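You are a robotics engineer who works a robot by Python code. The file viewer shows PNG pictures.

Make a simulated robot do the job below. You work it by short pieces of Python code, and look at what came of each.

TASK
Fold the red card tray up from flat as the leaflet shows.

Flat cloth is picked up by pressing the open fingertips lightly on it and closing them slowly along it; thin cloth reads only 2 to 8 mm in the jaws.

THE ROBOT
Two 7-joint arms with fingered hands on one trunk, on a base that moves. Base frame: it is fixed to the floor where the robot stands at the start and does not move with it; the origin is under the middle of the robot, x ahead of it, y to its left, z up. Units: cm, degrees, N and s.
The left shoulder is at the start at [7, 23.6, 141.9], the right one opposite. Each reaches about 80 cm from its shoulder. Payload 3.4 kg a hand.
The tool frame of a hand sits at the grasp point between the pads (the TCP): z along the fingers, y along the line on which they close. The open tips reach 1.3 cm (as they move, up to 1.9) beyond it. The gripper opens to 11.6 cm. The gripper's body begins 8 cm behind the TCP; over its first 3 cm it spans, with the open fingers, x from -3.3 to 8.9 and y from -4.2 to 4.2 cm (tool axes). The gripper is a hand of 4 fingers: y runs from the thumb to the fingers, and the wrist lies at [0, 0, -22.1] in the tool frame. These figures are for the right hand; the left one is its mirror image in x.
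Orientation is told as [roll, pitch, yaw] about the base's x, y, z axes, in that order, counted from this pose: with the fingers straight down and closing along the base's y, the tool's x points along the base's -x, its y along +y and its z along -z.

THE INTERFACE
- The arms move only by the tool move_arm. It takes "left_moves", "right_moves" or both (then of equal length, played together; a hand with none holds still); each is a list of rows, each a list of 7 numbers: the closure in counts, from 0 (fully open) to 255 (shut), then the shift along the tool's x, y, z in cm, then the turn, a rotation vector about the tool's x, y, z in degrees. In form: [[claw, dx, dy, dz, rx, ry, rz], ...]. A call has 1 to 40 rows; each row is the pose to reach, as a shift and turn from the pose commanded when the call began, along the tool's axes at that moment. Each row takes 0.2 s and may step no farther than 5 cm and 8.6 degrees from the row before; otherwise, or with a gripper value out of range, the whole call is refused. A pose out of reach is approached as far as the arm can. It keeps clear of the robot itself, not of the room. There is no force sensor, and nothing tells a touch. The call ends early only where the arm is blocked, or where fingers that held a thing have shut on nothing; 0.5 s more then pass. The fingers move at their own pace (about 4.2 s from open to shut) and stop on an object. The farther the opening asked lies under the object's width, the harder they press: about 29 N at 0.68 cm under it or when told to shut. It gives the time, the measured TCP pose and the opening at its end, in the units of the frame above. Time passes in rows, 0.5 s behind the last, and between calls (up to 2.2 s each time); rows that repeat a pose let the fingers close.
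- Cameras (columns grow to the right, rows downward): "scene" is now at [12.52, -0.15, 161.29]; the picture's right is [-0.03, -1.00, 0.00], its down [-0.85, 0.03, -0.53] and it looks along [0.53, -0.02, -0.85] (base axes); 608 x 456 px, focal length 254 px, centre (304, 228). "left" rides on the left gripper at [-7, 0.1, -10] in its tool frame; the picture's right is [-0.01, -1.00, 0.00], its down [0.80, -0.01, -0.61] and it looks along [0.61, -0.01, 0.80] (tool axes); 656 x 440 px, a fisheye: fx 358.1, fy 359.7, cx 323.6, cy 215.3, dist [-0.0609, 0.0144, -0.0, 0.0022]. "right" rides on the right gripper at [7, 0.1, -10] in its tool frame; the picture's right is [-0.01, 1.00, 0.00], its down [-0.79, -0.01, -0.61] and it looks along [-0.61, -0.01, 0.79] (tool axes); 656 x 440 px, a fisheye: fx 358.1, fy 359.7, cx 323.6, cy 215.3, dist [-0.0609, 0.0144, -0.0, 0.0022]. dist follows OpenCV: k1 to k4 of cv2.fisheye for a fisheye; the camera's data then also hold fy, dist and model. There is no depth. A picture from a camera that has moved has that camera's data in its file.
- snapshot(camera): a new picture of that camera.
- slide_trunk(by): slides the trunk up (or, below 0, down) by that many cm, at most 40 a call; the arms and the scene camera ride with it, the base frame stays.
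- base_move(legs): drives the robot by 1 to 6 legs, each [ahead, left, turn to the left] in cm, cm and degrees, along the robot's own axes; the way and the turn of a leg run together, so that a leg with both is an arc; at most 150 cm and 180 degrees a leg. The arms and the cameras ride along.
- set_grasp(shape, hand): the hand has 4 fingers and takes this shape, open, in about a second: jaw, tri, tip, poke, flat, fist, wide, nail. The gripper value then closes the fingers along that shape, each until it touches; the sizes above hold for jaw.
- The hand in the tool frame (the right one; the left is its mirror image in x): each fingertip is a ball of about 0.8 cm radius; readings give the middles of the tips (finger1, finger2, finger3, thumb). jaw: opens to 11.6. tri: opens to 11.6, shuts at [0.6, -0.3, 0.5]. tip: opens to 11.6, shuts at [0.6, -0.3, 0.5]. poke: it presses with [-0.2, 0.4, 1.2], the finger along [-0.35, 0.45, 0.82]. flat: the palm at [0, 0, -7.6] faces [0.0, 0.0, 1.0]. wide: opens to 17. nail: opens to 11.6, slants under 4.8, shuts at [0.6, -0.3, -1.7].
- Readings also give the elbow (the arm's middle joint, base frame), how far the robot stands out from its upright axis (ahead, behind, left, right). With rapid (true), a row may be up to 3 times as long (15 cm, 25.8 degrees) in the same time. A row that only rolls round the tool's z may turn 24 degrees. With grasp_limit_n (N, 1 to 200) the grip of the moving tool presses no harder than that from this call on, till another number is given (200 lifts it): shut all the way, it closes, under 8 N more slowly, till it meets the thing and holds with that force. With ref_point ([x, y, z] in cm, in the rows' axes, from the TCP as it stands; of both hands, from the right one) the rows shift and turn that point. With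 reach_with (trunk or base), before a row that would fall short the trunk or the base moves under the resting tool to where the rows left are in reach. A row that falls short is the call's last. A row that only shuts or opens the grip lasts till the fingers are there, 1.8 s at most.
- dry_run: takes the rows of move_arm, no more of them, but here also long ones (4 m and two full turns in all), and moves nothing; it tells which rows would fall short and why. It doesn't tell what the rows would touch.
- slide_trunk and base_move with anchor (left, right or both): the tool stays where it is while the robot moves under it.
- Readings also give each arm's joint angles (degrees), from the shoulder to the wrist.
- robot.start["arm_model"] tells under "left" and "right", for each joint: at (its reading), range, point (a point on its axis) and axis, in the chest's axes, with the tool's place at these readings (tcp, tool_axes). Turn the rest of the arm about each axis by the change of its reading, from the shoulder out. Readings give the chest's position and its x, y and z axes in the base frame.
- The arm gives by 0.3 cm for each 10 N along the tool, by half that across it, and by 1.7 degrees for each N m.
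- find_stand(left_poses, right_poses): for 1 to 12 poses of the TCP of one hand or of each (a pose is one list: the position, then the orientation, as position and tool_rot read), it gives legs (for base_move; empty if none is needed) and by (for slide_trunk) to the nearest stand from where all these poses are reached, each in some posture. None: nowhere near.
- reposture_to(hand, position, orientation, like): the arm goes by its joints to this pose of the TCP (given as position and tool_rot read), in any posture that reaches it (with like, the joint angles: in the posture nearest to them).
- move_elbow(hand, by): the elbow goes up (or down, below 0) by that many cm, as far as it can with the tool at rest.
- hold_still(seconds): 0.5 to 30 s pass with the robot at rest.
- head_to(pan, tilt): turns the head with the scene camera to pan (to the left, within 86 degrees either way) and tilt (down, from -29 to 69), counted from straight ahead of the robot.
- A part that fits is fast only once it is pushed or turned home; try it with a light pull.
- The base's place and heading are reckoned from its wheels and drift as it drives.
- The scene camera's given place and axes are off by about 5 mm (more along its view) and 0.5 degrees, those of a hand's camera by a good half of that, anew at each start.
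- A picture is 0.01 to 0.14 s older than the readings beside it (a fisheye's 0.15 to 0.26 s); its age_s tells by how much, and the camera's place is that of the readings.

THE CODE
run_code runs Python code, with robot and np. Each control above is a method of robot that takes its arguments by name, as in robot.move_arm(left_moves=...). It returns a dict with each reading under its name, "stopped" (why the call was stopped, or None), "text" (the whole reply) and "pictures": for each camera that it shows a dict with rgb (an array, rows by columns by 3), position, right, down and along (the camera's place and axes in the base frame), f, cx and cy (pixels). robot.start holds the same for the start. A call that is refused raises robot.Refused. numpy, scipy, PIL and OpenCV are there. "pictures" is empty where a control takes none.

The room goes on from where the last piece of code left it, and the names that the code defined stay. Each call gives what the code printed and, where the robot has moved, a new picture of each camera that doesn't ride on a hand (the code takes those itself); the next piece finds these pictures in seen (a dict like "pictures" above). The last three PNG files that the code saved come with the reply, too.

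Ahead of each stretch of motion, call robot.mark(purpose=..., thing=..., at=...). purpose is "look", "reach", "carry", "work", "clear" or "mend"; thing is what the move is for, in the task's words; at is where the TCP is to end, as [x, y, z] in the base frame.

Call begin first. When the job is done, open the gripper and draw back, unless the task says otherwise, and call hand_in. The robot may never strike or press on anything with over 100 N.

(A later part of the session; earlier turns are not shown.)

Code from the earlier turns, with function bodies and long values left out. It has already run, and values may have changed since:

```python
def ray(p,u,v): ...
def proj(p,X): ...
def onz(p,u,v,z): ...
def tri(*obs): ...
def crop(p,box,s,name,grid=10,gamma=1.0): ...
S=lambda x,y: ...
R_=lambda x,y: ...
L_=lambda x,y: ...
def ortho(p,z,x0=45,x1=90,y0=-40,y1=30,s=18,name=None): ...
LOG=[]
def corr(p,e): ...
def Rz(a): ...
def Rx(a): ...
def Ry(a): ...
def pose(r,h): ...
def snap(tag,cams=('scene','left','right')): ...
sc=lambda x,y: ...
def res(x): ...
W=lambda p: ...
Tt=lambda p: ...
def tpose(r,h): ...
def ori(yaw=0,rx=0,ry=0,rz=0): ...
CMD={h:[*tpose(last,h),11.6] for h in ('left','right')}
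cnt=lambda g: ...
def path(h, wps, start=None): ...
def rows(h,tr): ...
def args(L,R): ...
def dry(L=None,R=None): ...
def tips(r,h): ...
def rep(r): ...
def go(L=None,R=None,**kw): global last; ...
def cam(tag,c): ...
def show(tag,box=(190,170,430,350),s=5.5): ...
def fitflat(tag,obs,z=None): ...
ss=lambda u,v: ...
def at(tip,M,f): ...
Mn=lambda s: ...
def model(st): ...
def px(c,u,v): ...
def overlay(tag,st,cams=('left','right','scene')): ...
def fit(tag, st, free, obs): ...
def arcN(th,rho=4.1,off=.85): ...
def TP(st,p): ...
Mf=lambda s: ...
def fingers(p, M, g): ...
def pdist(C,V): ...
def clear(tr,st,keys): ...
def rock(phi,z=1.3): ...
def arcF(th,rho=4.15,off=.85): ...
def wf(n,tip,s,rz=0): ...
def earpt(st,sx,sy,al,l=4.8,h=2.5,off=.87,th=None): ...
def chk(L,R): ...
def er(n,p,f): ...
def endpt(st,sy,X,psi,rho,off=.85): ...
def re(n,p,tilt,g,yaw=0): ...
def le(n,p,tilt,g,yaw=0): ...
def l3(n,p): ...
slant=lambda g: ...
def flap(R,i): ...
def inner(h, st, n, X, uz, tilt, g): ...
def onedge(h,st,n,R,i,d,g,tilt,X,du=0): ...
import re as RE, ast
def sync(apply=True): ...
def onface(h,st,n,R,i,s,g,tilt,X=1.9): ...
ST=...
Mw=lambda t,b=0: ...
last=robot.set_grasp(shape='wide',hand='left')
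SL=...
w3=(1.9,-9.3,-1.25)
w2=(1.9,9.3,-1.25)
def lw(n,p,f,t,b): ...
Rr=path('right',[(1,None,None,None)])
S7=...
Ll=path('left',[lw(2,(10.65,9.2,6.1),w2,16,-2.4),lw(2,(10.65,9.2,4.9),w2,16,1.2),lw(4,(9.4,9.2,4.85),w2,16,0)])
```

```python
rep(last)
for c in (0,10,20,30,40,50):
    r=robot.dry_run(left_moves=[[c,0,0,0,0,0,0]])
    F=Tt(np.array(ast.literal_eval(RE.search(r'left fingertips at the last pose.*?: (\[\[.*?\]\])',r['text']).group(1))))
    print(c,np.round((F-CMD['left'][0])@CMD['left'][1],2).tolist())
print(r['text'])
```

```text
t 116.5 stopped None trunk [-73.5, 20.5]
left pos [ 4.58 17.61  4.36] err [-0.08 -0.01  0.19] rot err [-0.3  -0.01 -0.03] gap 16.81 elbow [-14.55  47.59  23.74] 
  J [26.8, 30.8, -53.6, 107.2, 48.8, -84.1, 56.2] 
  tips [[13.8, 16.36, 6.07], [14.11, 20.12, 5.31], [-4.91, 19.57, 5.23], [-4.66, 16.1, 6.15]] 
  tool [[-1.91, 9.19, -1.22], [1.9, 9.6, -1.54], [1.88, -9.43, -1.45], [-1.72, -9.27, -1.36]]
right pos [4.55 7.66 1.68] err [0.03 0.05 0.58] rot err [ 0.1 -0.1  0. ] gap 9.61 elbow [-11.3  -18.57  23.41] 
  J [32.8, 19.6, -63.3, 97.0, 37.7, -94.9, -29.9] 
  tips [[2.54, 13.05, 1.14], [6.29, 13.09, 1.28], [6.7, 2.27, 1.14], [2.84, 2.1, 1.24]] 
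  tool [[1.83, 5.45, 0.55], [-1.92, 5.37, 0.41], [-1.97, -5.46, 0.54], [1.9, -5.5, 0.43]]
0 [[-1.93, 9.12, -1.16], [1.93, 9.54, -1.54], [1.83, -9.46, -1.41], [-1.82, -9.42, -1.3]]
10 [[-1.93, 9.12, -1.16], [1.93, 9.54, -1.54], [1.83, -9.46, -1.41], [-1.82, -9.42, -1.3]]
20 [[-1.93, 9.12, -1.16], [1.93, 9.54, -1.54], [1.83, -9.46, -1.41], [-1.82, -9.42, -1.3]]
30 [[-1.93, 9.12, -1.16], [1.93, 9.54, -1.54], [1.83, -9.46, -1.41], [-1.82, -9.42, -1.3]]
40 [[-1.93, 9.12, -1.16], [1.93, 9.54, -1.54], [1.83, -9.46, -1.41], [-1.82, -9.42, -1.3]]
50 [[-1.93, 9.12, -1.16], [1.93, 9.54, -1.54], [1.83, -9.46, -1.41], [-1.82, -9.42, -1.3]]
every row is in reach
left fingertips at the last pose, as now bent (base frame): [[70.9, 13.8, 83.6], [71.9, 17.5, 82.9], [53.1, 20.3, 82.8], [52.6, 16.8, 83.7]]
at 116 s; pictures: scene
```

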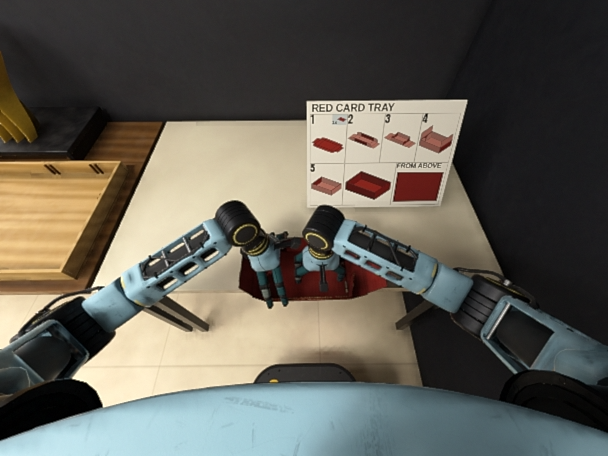

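```python
p=CMD['left'][0]+np.array([-.3,0,.25])
L=path('left',[(4,p,None,10.8)]);R=path('right',[(4,None,None,None)])
robot.mark(purpose='work',thing='long walls of the red card tray',at=W(p).tolist())
go(L,R);show('40')
```

```text
t 118.2 stopped None trunk [-73.5, 20.5]
left pos [ 4.35 17.73  4.48] err [-0.01  0.12  0.06] rot err [-0.2   0.09  0.14] gap 16.03 elbow [-14.58  47.45  23.8 ] 
  J [26.5, 31.1, -53.6, 108.2, 48.7, -84.4, 56.7] 
  tips [[12.92, 16.28, 5.71], [12.98, 20.04, 4.78], [-4.53, 19.68, 4.92], [-4.33, 15.89, 5.76]] 
  tool [[-1.98, 8.52, -0.72], [1.89, 8.69, -0.87], [2.0, -8.82, -1.02], [-1.88, -8.73, -0.77]]
right pos [4.55 7.65 1.68] err [0.03 0.04 0.58] rot err [ 0.1 -0.1  0. ] gap 9.61 elbow [-11.3  -18.57  23.41] 
  J [32.8, 19.6, -63.3, 97.1, 37.7, -94.9, -29.9] 
  tips [[2.55, 13.04, 1.14], [6.3, 13.08, 1.28], [6.7, 2.26, 1.14], [2.84, 2.09, 1.24]] 
  tool [[1.83, 5.45, 0.55], [-1.92, 5.37, 0.41], [-1.97, -5.46, 0.54], [1.9, -5.5, 0.43]]
at 118 s; pictures: scene, left.png, right.png, scene.png
```

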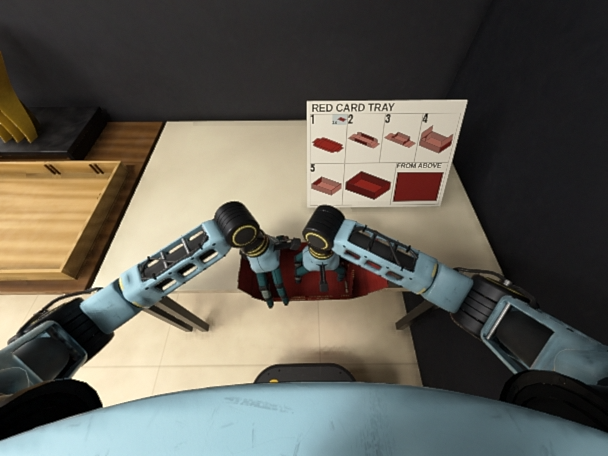

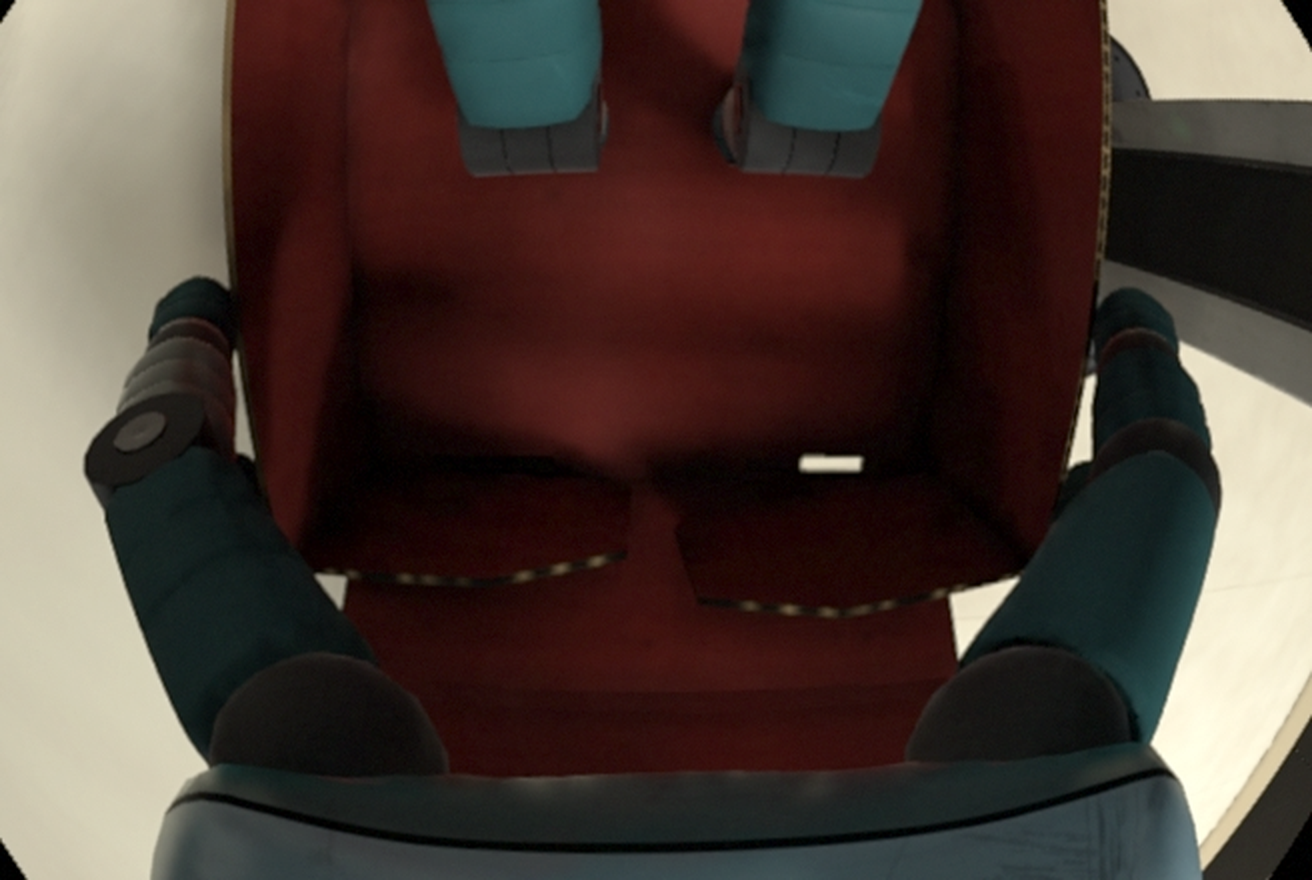

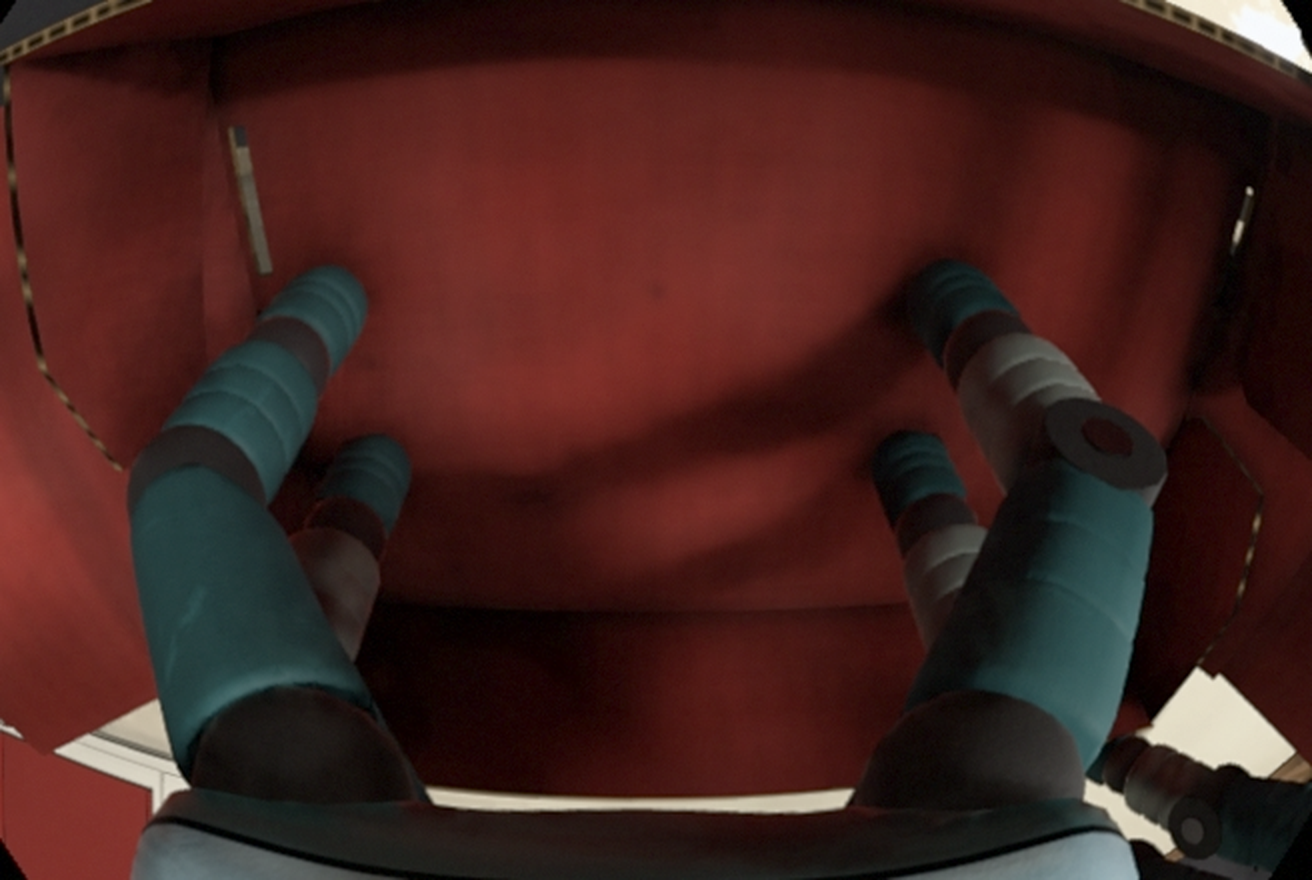

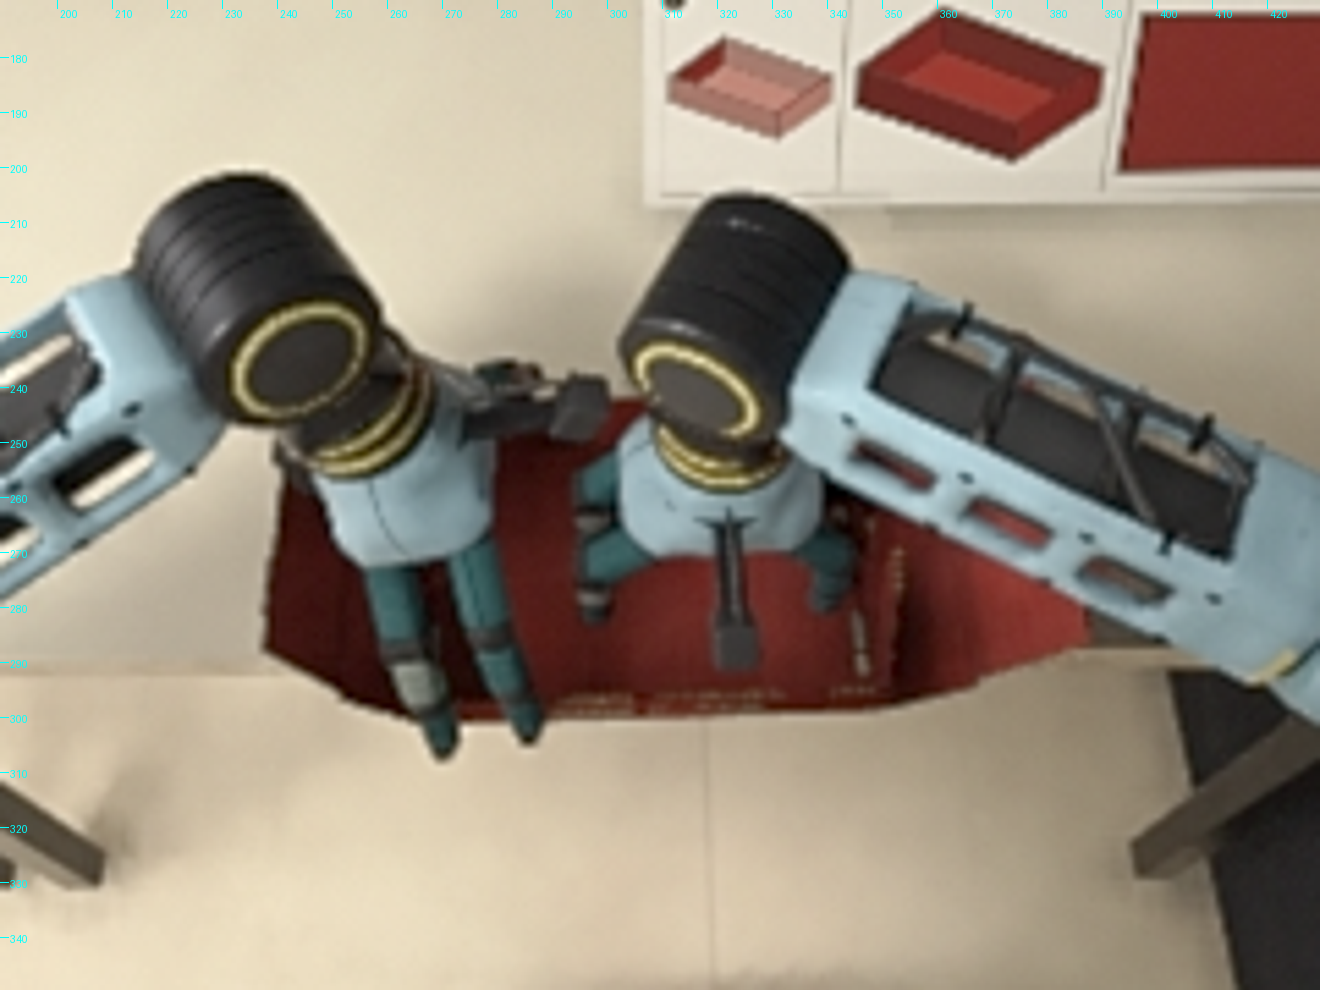

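```python
S8=fit('40',dict(SL,N=84,F=87,NL=85,FL=88,L=55),['x','y','yaw','N','F','NL','FL','L'],[
('left','F',1,2,229,20),('left','F',1,2,229,240),('left','F',1,2,252,460),
('left','N',1,2,1104,20),('left','N',1,2,1102,240),('left','N',1,2,1068,460),
('left','sNL',3,0,800,464,'m'),
('left','base',0,1,349,60),('left','base',0,1,352,350),('left','base',2,3,960,100),('left','base',2,3,942,380),
('left','FL',3,None,626,553),('left','FL',4,None,478,582),('left','NL',3,None,699,600),('left','NL',4,None,843,614),('left','FL',2,None,631,493),('left','NL',2,None,676,530),
('left','L',0,1,345,600),('left','L',2,3,953,630)])
S9=fit('40',dict(ST,N=S8['N'],F=S8['F'],NL=S8['NL'],FL=S8['FL'],L=S8['L'],R=43,NR=82,FR=85),['F','NR','FR','R'],[
('right','F',1,None,6,57),('right','F',1,2,140,3),('right','F',1,2,1135,2),('right','F',1,2,1300,70),
('right','NR',3,None,1262,495),('right','NR',2,None,1203,420),('right','NR',4,None,1240,602),('right','FR',2,None,1240,382),
('scene','iR',2,None,1086,642)])
overlay('40',dict(S9,x=4.55,y=10.78))
```

```text
{'x': 4.35, 'y': 10.76, 'yaw': 0.9, 'N': 85.02, 'F': 86.15, 'NL': 80.79, 'FL': 89.05, 'L': 54.51} rms 4.63
{'F': 245.64, 'NR': 152.65, 'FR': 183.24, 'R': 40.26} rms 238.06
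at 118 s; pictures: left.png, right.png, scene.png
```

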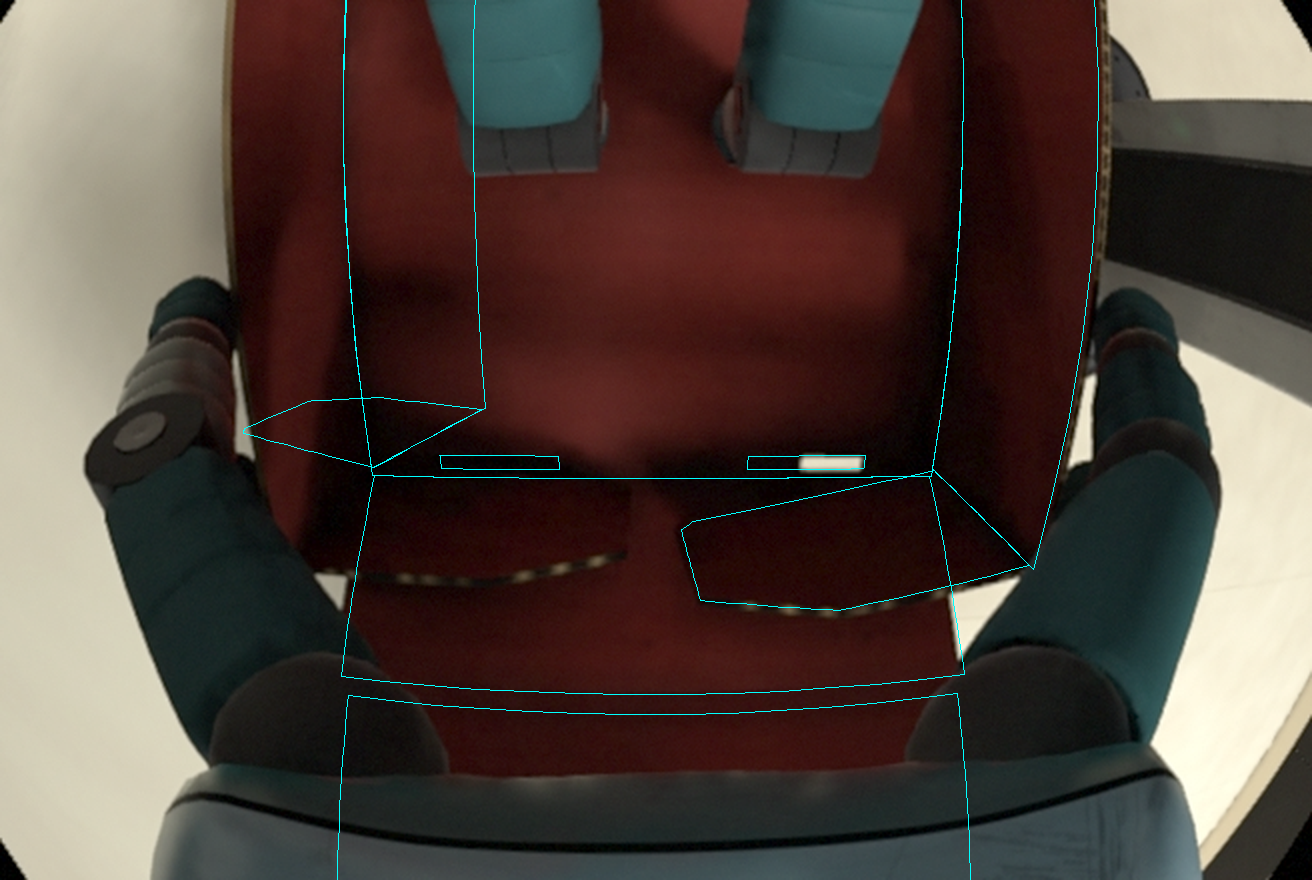

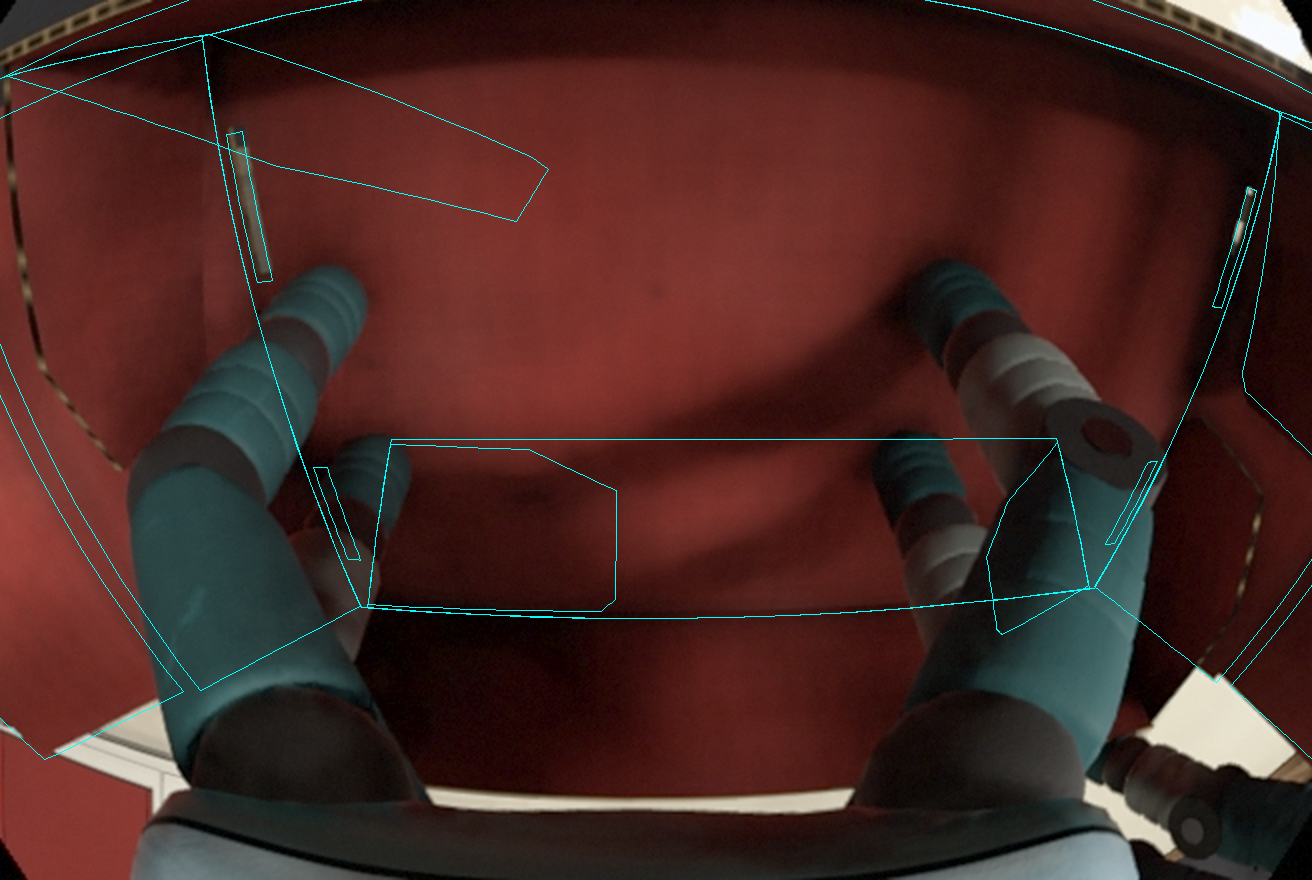

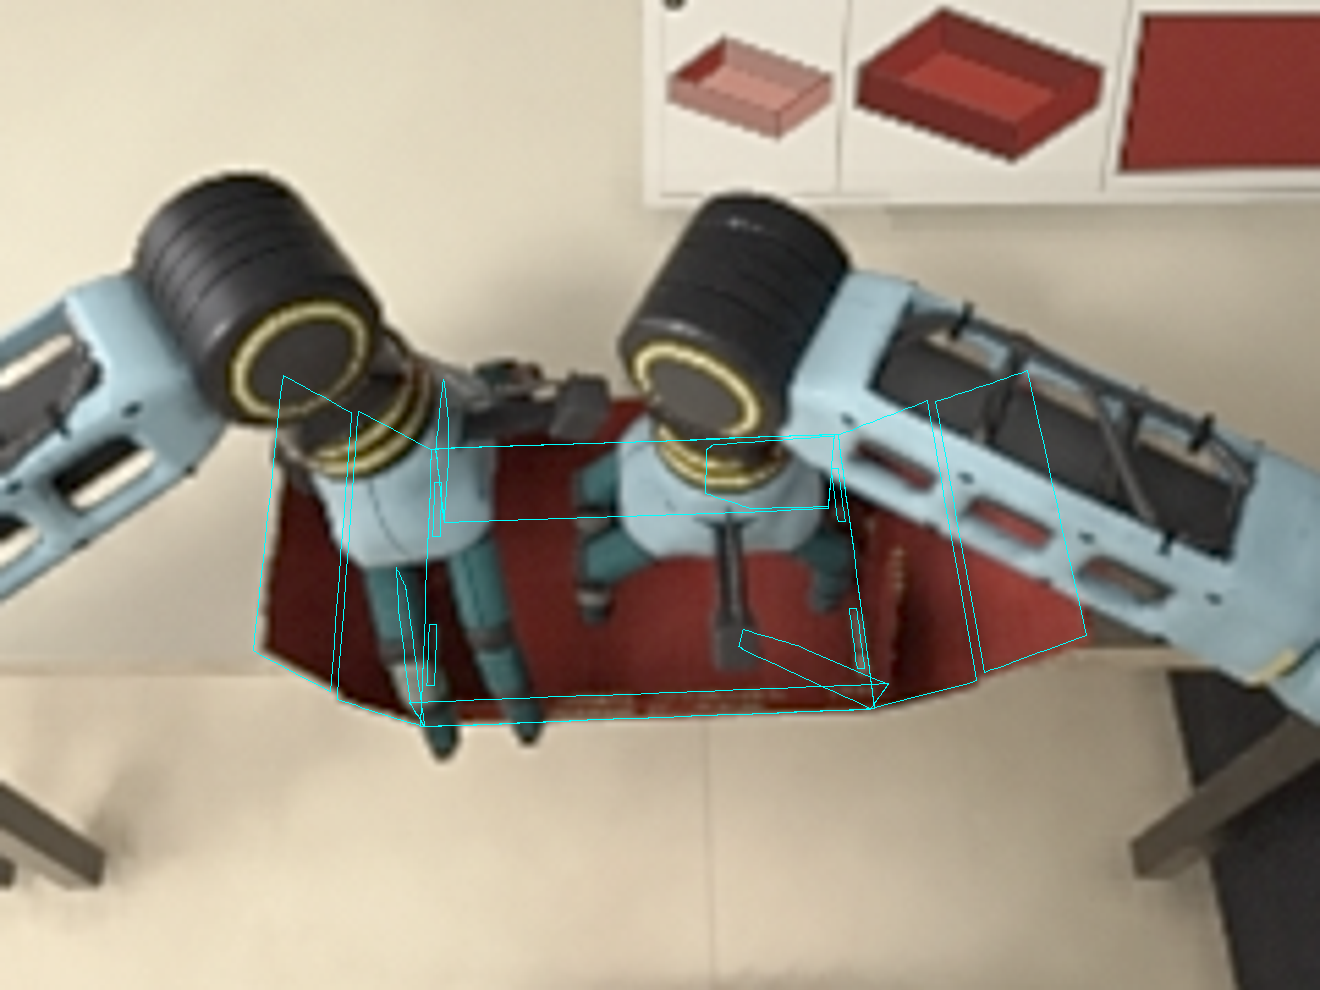

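```python
S9=fit('40',dict(ST,N=85,F=86,NL=81,FL=89,L=54.5,R=41,NR=78,FR=80),['x','y','yaw','N','F','NR','NL','FL','R','L'],[
('right','N',2,None,6,57),('right','N',1,2,140,3),('right','N',1,2,1135,2),('right','N',1,2,1300,70),
('right','F',1,2,440,790),('right','F',1,2,640,798),('right','F',1,2,840,789),
('right','sNR',1,2,237,128,'m'),('right','sNR',3,0,266,272,'m'),('right','sNL',1,2,1250,188,'m'),
('right','base',0,1,640,611),
('right','FL',3,None,1262,495),('right','FL',2,None,1203,420),('right','FL',4,None,1240,602),('right','NL',2,None,1240,382),
('right','NR',3,None,122,468),('right','NR',4,None,42,365),('right','L',1,None,1217,678),
('right','iR',1,None,47,757),('scene','iR',2,None,1086,642)])
overlay('40',S9)
```

```text
{'x': 4.44, 'y': 10.87, 'yaw': 1.45, 'N': 84.34, 'F': 90.04, 'NR': 77.3, 'NL': 84.41, 'FL': 86.97, 'R': 40.13, 'L': 53.79} rms 1.72
at 118 s; pictures: left.png, right.png, scene.png
```

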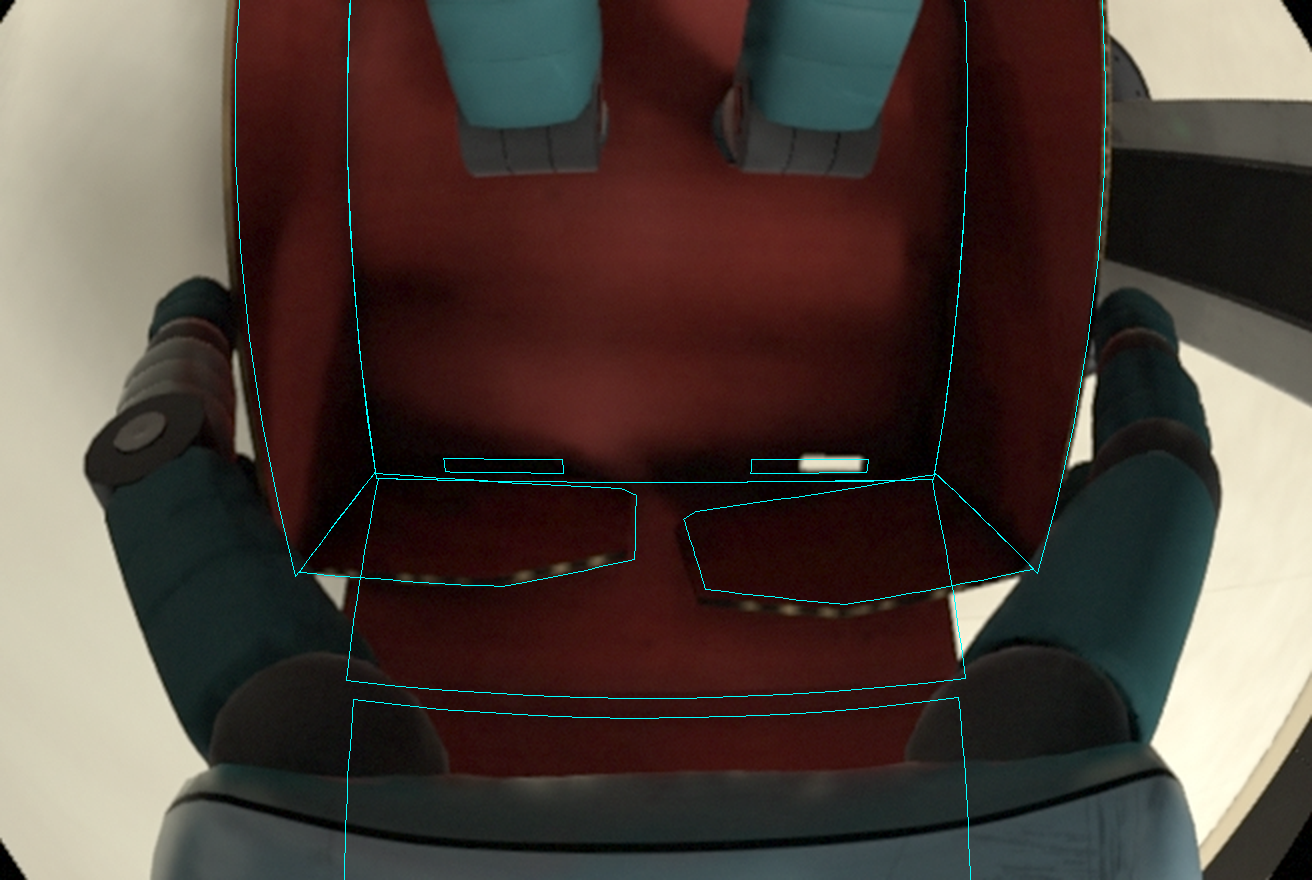

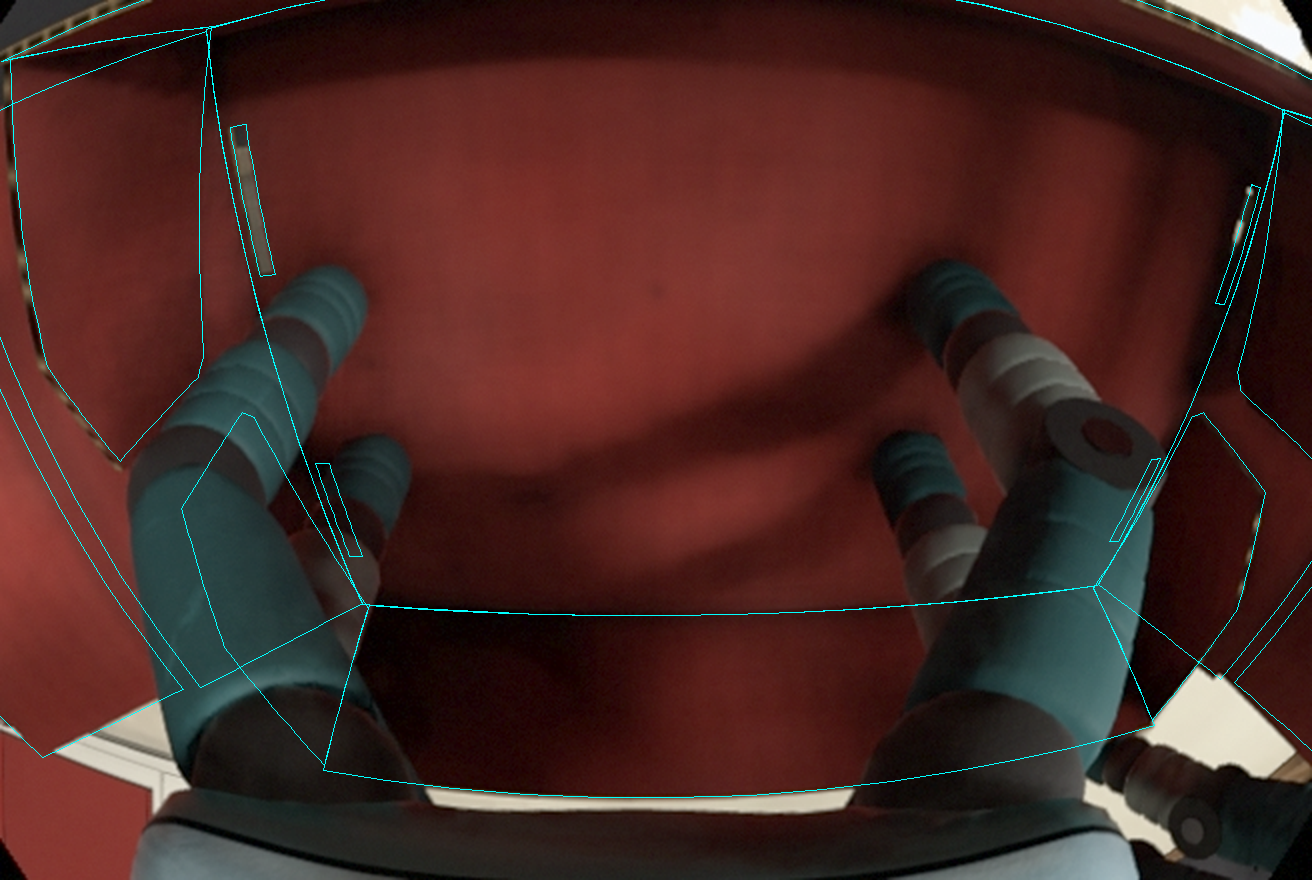

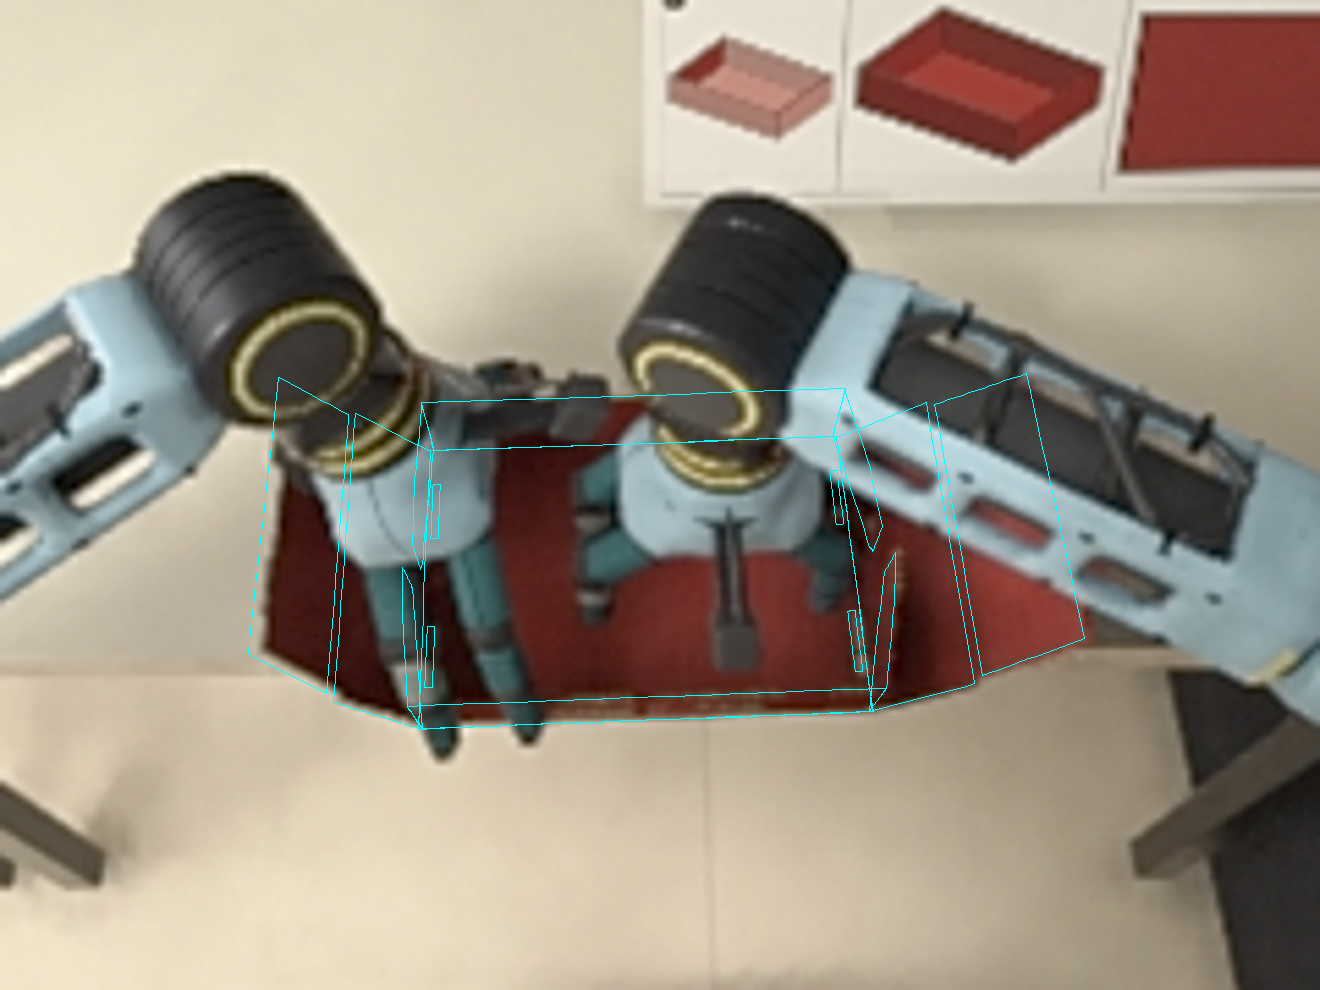

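```python
ST=dict(S9,F=88,FR=82)
for r,c in LOG:
    t,M=tpose(r,'right');w=t-22.1*M[:,2]
    if w[1]<-8: print(np.round(w,1),Tt(r['right_elbow']))
def rt(n,u,Z,tilt,g,X=0,h='right',st=None):
    st=st or ST;s=1 if h=='left' else -1
    return (n,TP(st,(X,s*u,Z)),ori(0,-s*tilt,0,st['yaw']),g)
R=path('right',[rt(2,3.3,3.0,0,9.6),rt(3,4.3,8.0,8,8.0),rt(3,11.5,11,16,6.3),rt(3,22,9.6,25,4.6),onedge('right',ST,3,40,2,2.0,3.8,27,1.9,du=1.2)])
f=np.array([1.9,0,-.9]);piv=CMD['left'][0]+CMD['left'][1]@f
L=path('left',[(6,None,None,None),(3,at(piv,Mw(8),f),Mw(8),None),(3,at(piv,Mw(0),f),Mw(0),None),(2,None,None,None)])
chk(L,R);clear(R,ST,['NR','FR','R','iR']);print(R[-1][0],R[-1][0]-22.1*R[-1][1][:,2],L[-1][0]);r=dry(L,R);print(r.keys())
```

```text
[ 16.7 -10.6  25.5] [-11.78 -21.03  23.91]
[ -7.2 -10.9  25.7] [-31.54 -28.8   24.14]
[ 3.  -9.4 26.8] [-22.71 -25.08  21.58]
[ -2.9 -16.5  21.4] [-31.87 -26.55  22.51]
[ 5.1 -8.7 29.6] [-20.46 -22.47  20.54]
[ 4.8 -9.1 34.9] [-17.56 -26.28  23.71]
left max step 0.12 2.67
right max step 4.26 3.0
hands apart [0.0, -0.0, -0.1, -0.3, 0.3, 0.9, 1.4, 3.5, 6.3, 9.9, 14.0, 16.4, 16.8, 17.5, 18.0]
NR [1.8, 1.8, 1.9, 2.0, 2.4, 2.5, 3.4, 5.0, 5.6, 7.0, 8.5, 8.4, 8.2, 8.3]
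FR [1.3, 1.3, 1.4, 1.6, 2.1, 2.5, 3.6, 5.4, 5.8, 7.3, 9.0, 9.0, 8.8, 8.9]
R [1.1, 1.9, 3.0, 4.3, 5.2, 5.3, 4.9, 4.9, 5.9, 6.7, 7.2, 6.5, 5.8, 5.7]
iR [5.2, 5.2, 5.3, 5.5, 5.8, 5.4, 4.5, 3.0, 0.9, 3.2, 2.3, 1.1, 1.1, 1.4]
[  5.03 -12.59   4.63] [  5.29 -22.62  24.32] [ 4.35 17.79  3.86]
DRY every row is in reach
left fingertips at the last pose, as now bent (base frame): [[70.0, 13.7, 82.3], [70.7, 17.5, 82.4], [53.3, 20.2, 82.7], [52.9, 16.4, 82.5]]
right fingertips at the last pose, as now bent (base frame): [[56.0, -7.9, 84.4], [59.7, -8.5, 84.4], [58.3, -18.0, 79.4], [54.5, -17.5, 79.4]]
dict_keys(['stopped', 'text', 'every row is in reach', 'left fingertips at the last pose, as now bent (base frame)', 'right fingertips at the last pose, as now bent (base frame)', 'pictures'])
at 118 s; pictures: scene
```

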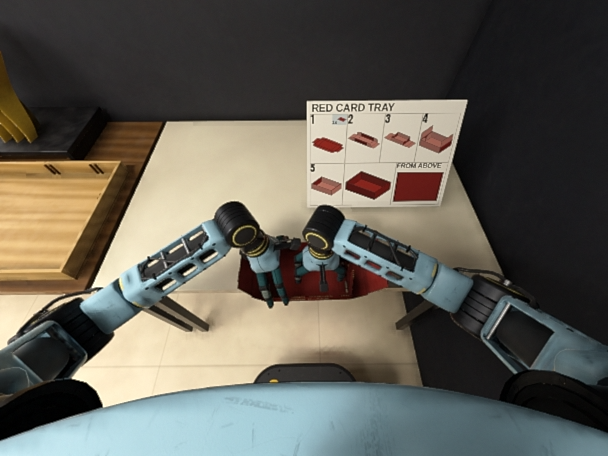

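```python
R=path('right',[rt(2,3.4,3.3,4,9.6),rt(3,4.6,8.6,12,8.0),rt(3,11.5,12,17,6.3),rt(3,21.8,10.4,22,4.6),onedge('right',ST,3,40,2,2.0,3.8,25,1.9,du=1.2)])
chk(L,R);clear(R,ST,['NR','FR','R','iR'])
robot.mark(purpose='reach',thing='right end wall of the red card tray',at=W(R[-1][0]).tolist())
go(L,R);show('41')
```

```text
left max step 0.12 2.67
right max step 4.17 2.67
hands apart [0.0, 0.5, 0.4, 0.5, 1.3, 0.7, 1.7, 3.8, 6.4, 9.8, 13.6, 15.9, 16.4, 17.3, 17.8]
NR [1.6, 1.6, 1.7, 1.9, 2.4, 2.9, 4.2, 5.8, 6.5, 7.4, 8.7, 8.6, 8.3, 8.4]
FR [1.2, 1.1, 1.2, 1.5, 2.2, 2.9, 4.4, 6.1, 6.7, 7.8, 9.1, 9.1, 8.9, 9.0]
R [1.1, 1.8, 3.0, 4.3, 5.3, 5.6, 5.6, 5.9, 6.7, 7.5, 7.7, 6.8, 5.9, 5.7]
iR [5.1, 5.0, 5.1, 5.4, 5.7, 5.6, 5.1, 3.7, 1.9, 3.4, 2.9, 1.4, 1.1, 1.4]
t 121.7 stopped None trunk [-73.5, 20.5]
left pos [ 4.33 17.59  3.9 ] err [-0.03 -0.2   0.04] rot err [0.   0.   0.15] gap 16.13 elbow [-11.7   43.56  23.82] 
  J [33.5, 22.5, -61.6, 102.4, 40.0, -98.4, 63.4] 
  tips [[12.81, 15.85, 4.55], [12.65, 19.74, 4.51], [-4.04, 19.27, 4.52], [-4.24, 15.46, 4.62]] 
  tool [[-1.98, 8.43, -0.65], [1.91, 8.38, -0.61], [1.91, -8.32, -0.62], [-1.89, -8.62, -0.72]]
right pos [  4.97 -12.96   4.77] err [-0.06 -0.27  0.01] rot err [ 0.4  -0.09  0.15] gap 3.73 elbow [-22.18 -34.55  30.34] 
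  J [7.1, 59.6, -27.8, 106.6, 78.8, -71.5, -68.1] 
  tips [[2.91, -10.41, 5.44], [6.84, -10.26, 5.54], [6.86, -15.09, 3.12], [3.14, -15.3, 3.16]] 
  tool [[1.99, 2.65, 0.51], [-1.94, 2.72, 0.44], [-1.83, -2.68, 0.56], [1.9, -2.76, 0.47]]
at 122 s; pictures: scene, left.png, right.png, scene.png
```

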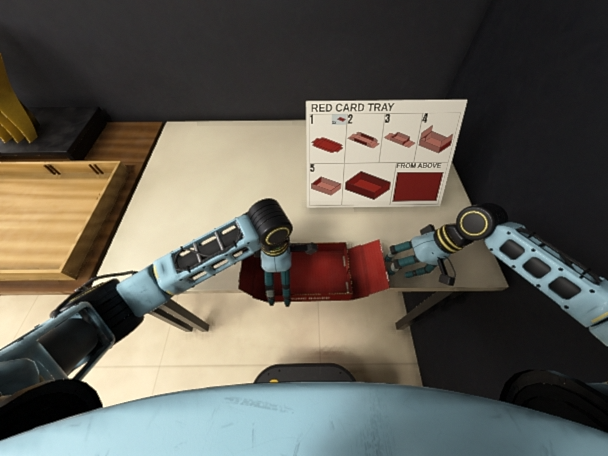

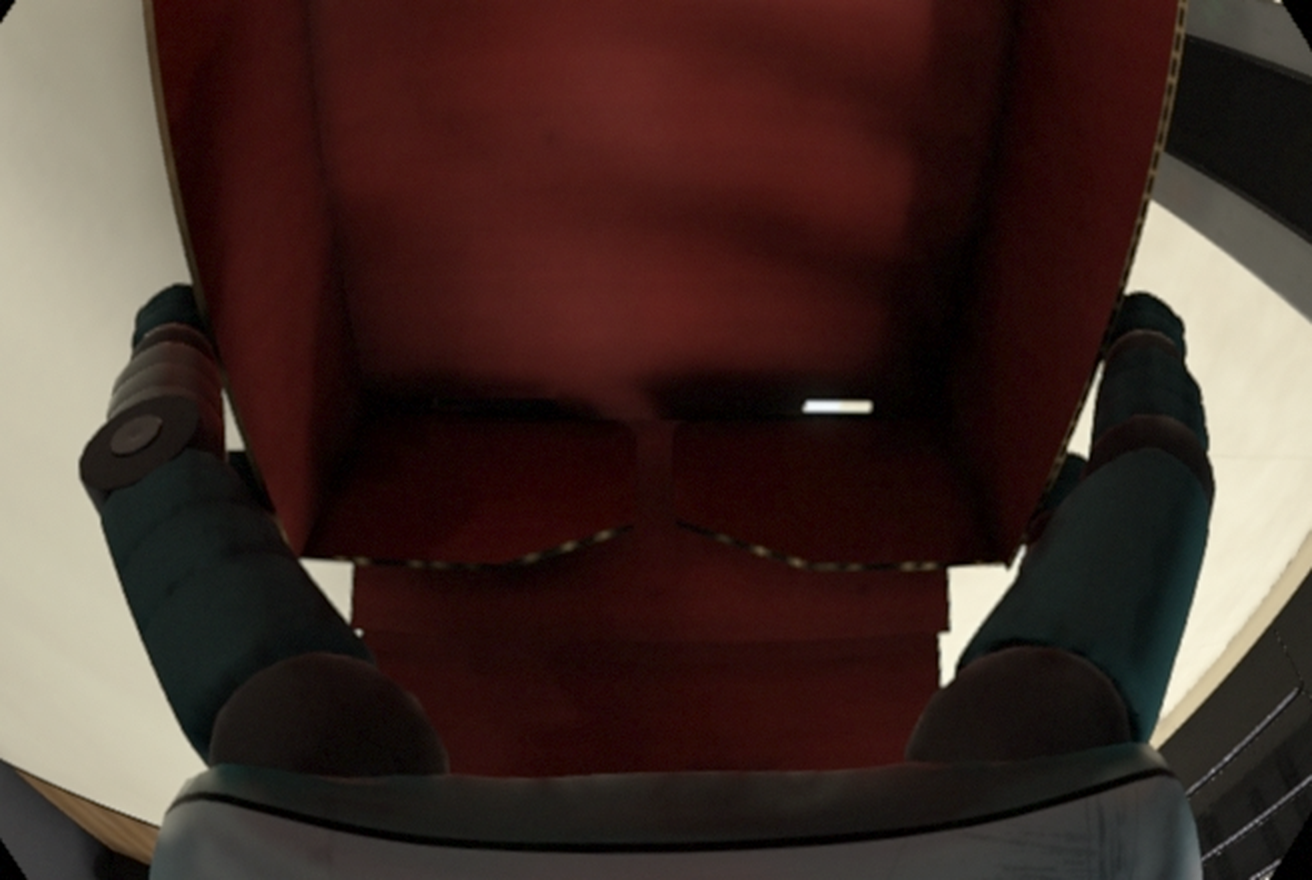

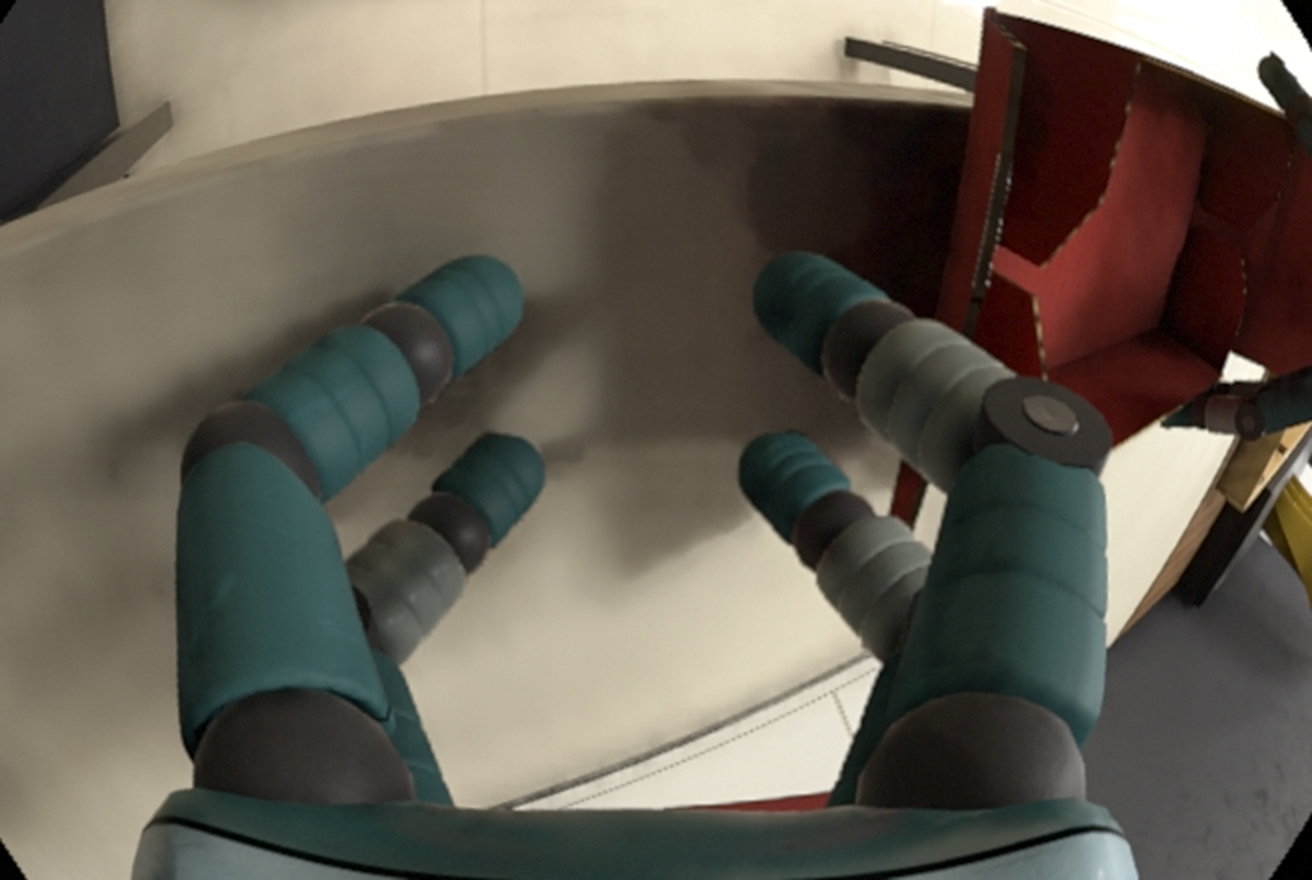

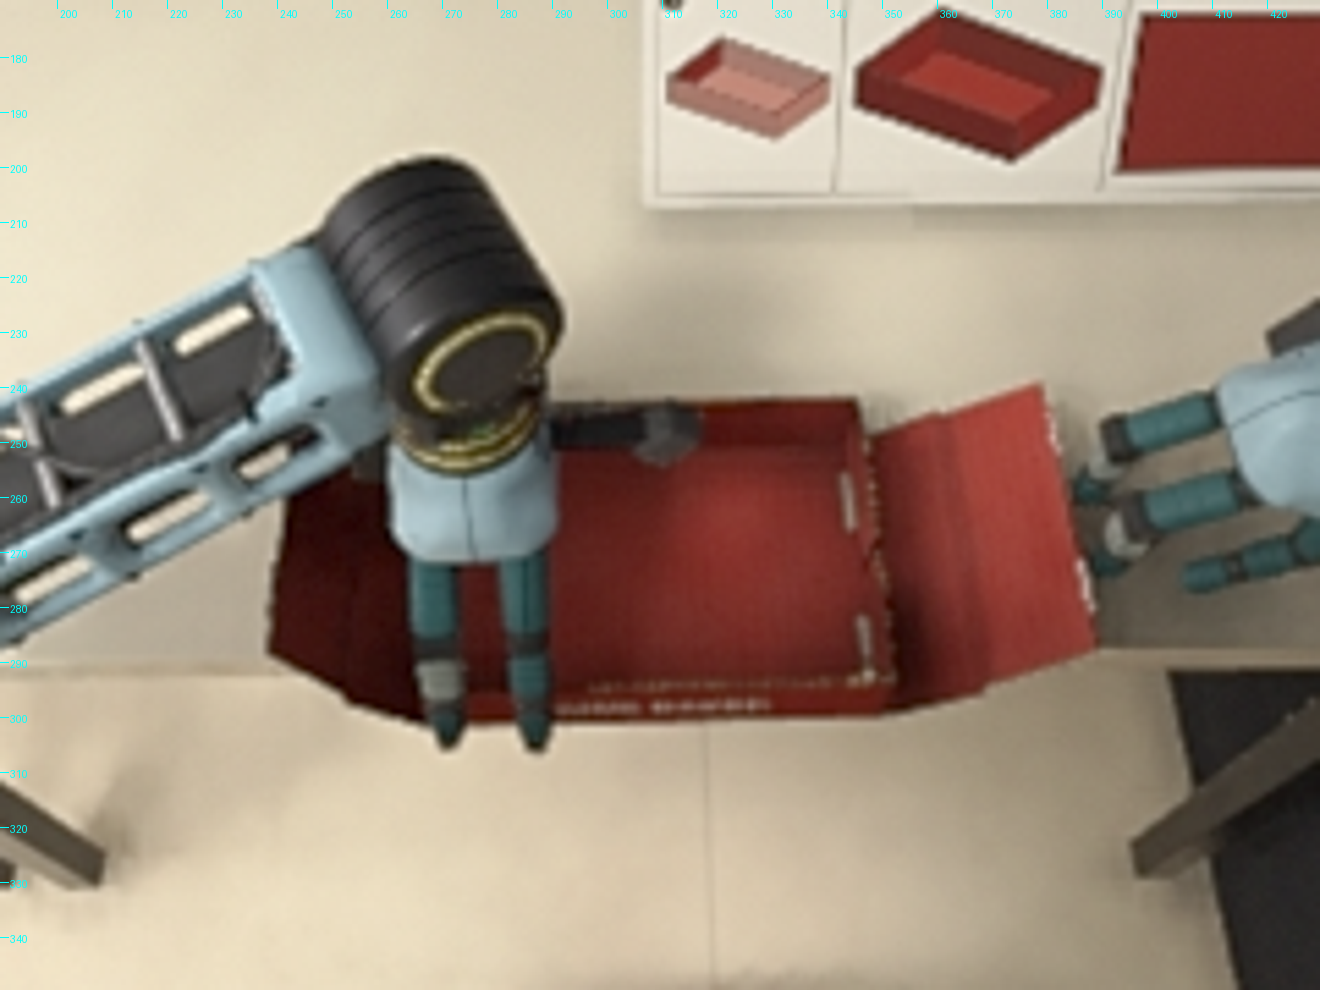

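```python
SL=fit('41',dict(SL,N=90,F=90,NL=90,FL=90,L=55),['x','y','yaw','N','F','NL','FL','L'],[
('left','F',1,2,149,10),('left','F',1,2,185,240),('left','F',1,2,250,450),
('left','N',1,2,1182,10),('left','N',1,2,1137,240),('left','N',1,2,1065,450),('left','N',1,None,1010,565),
('left','sNL',1,2,872,406,'m'),
('left','FL',3,None,632,526),('left','FL',4,None,505,565),('left','NL',3,None,677,523),('left','NL',4,None,803,566),
('left','L',1,None,351,630),('left','L',2,None,950,631)])
ST=fit('41',dict(ST,N=90,F=90,NL=90,FL=90,NR=88,FR=88,L=SL['L']),['x','y','yaw','NR','FR','R','iR'],[
('right','N',2,None,1139,62),('right','NR',3,None,1042,266),('right','NR',4,None,1105,196),('right','FR',3,None,1034,293),('right','R',2,None,984,8),('right','iR',2,None,1021,47),('right','F',1,None,1221,377),
('right','F',1,2,1120,443),('right','N',1,2,1250,102),
('scene','iR',2,None,1096,647),('scene','iR',1,None,1041,383)])
overlay('41',ST)
```

```text
{'x': 4.44, 'y': 10.43, 'yaw': 0.88, 'N': 89.83, 'F': 89.07, 'NL': 86.9, 'FL': 86.93, 'L': 56.41} rms 1.53
{'x': 4.52, 'y': 10.57, 'yaw': 0.23, 'NR': 89.15, 'FR': 88.39, 'R': 36.51, 'iR': 8.74} rms 1.23
at 122 s; pictures: left.png, right.png, scene.png
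```

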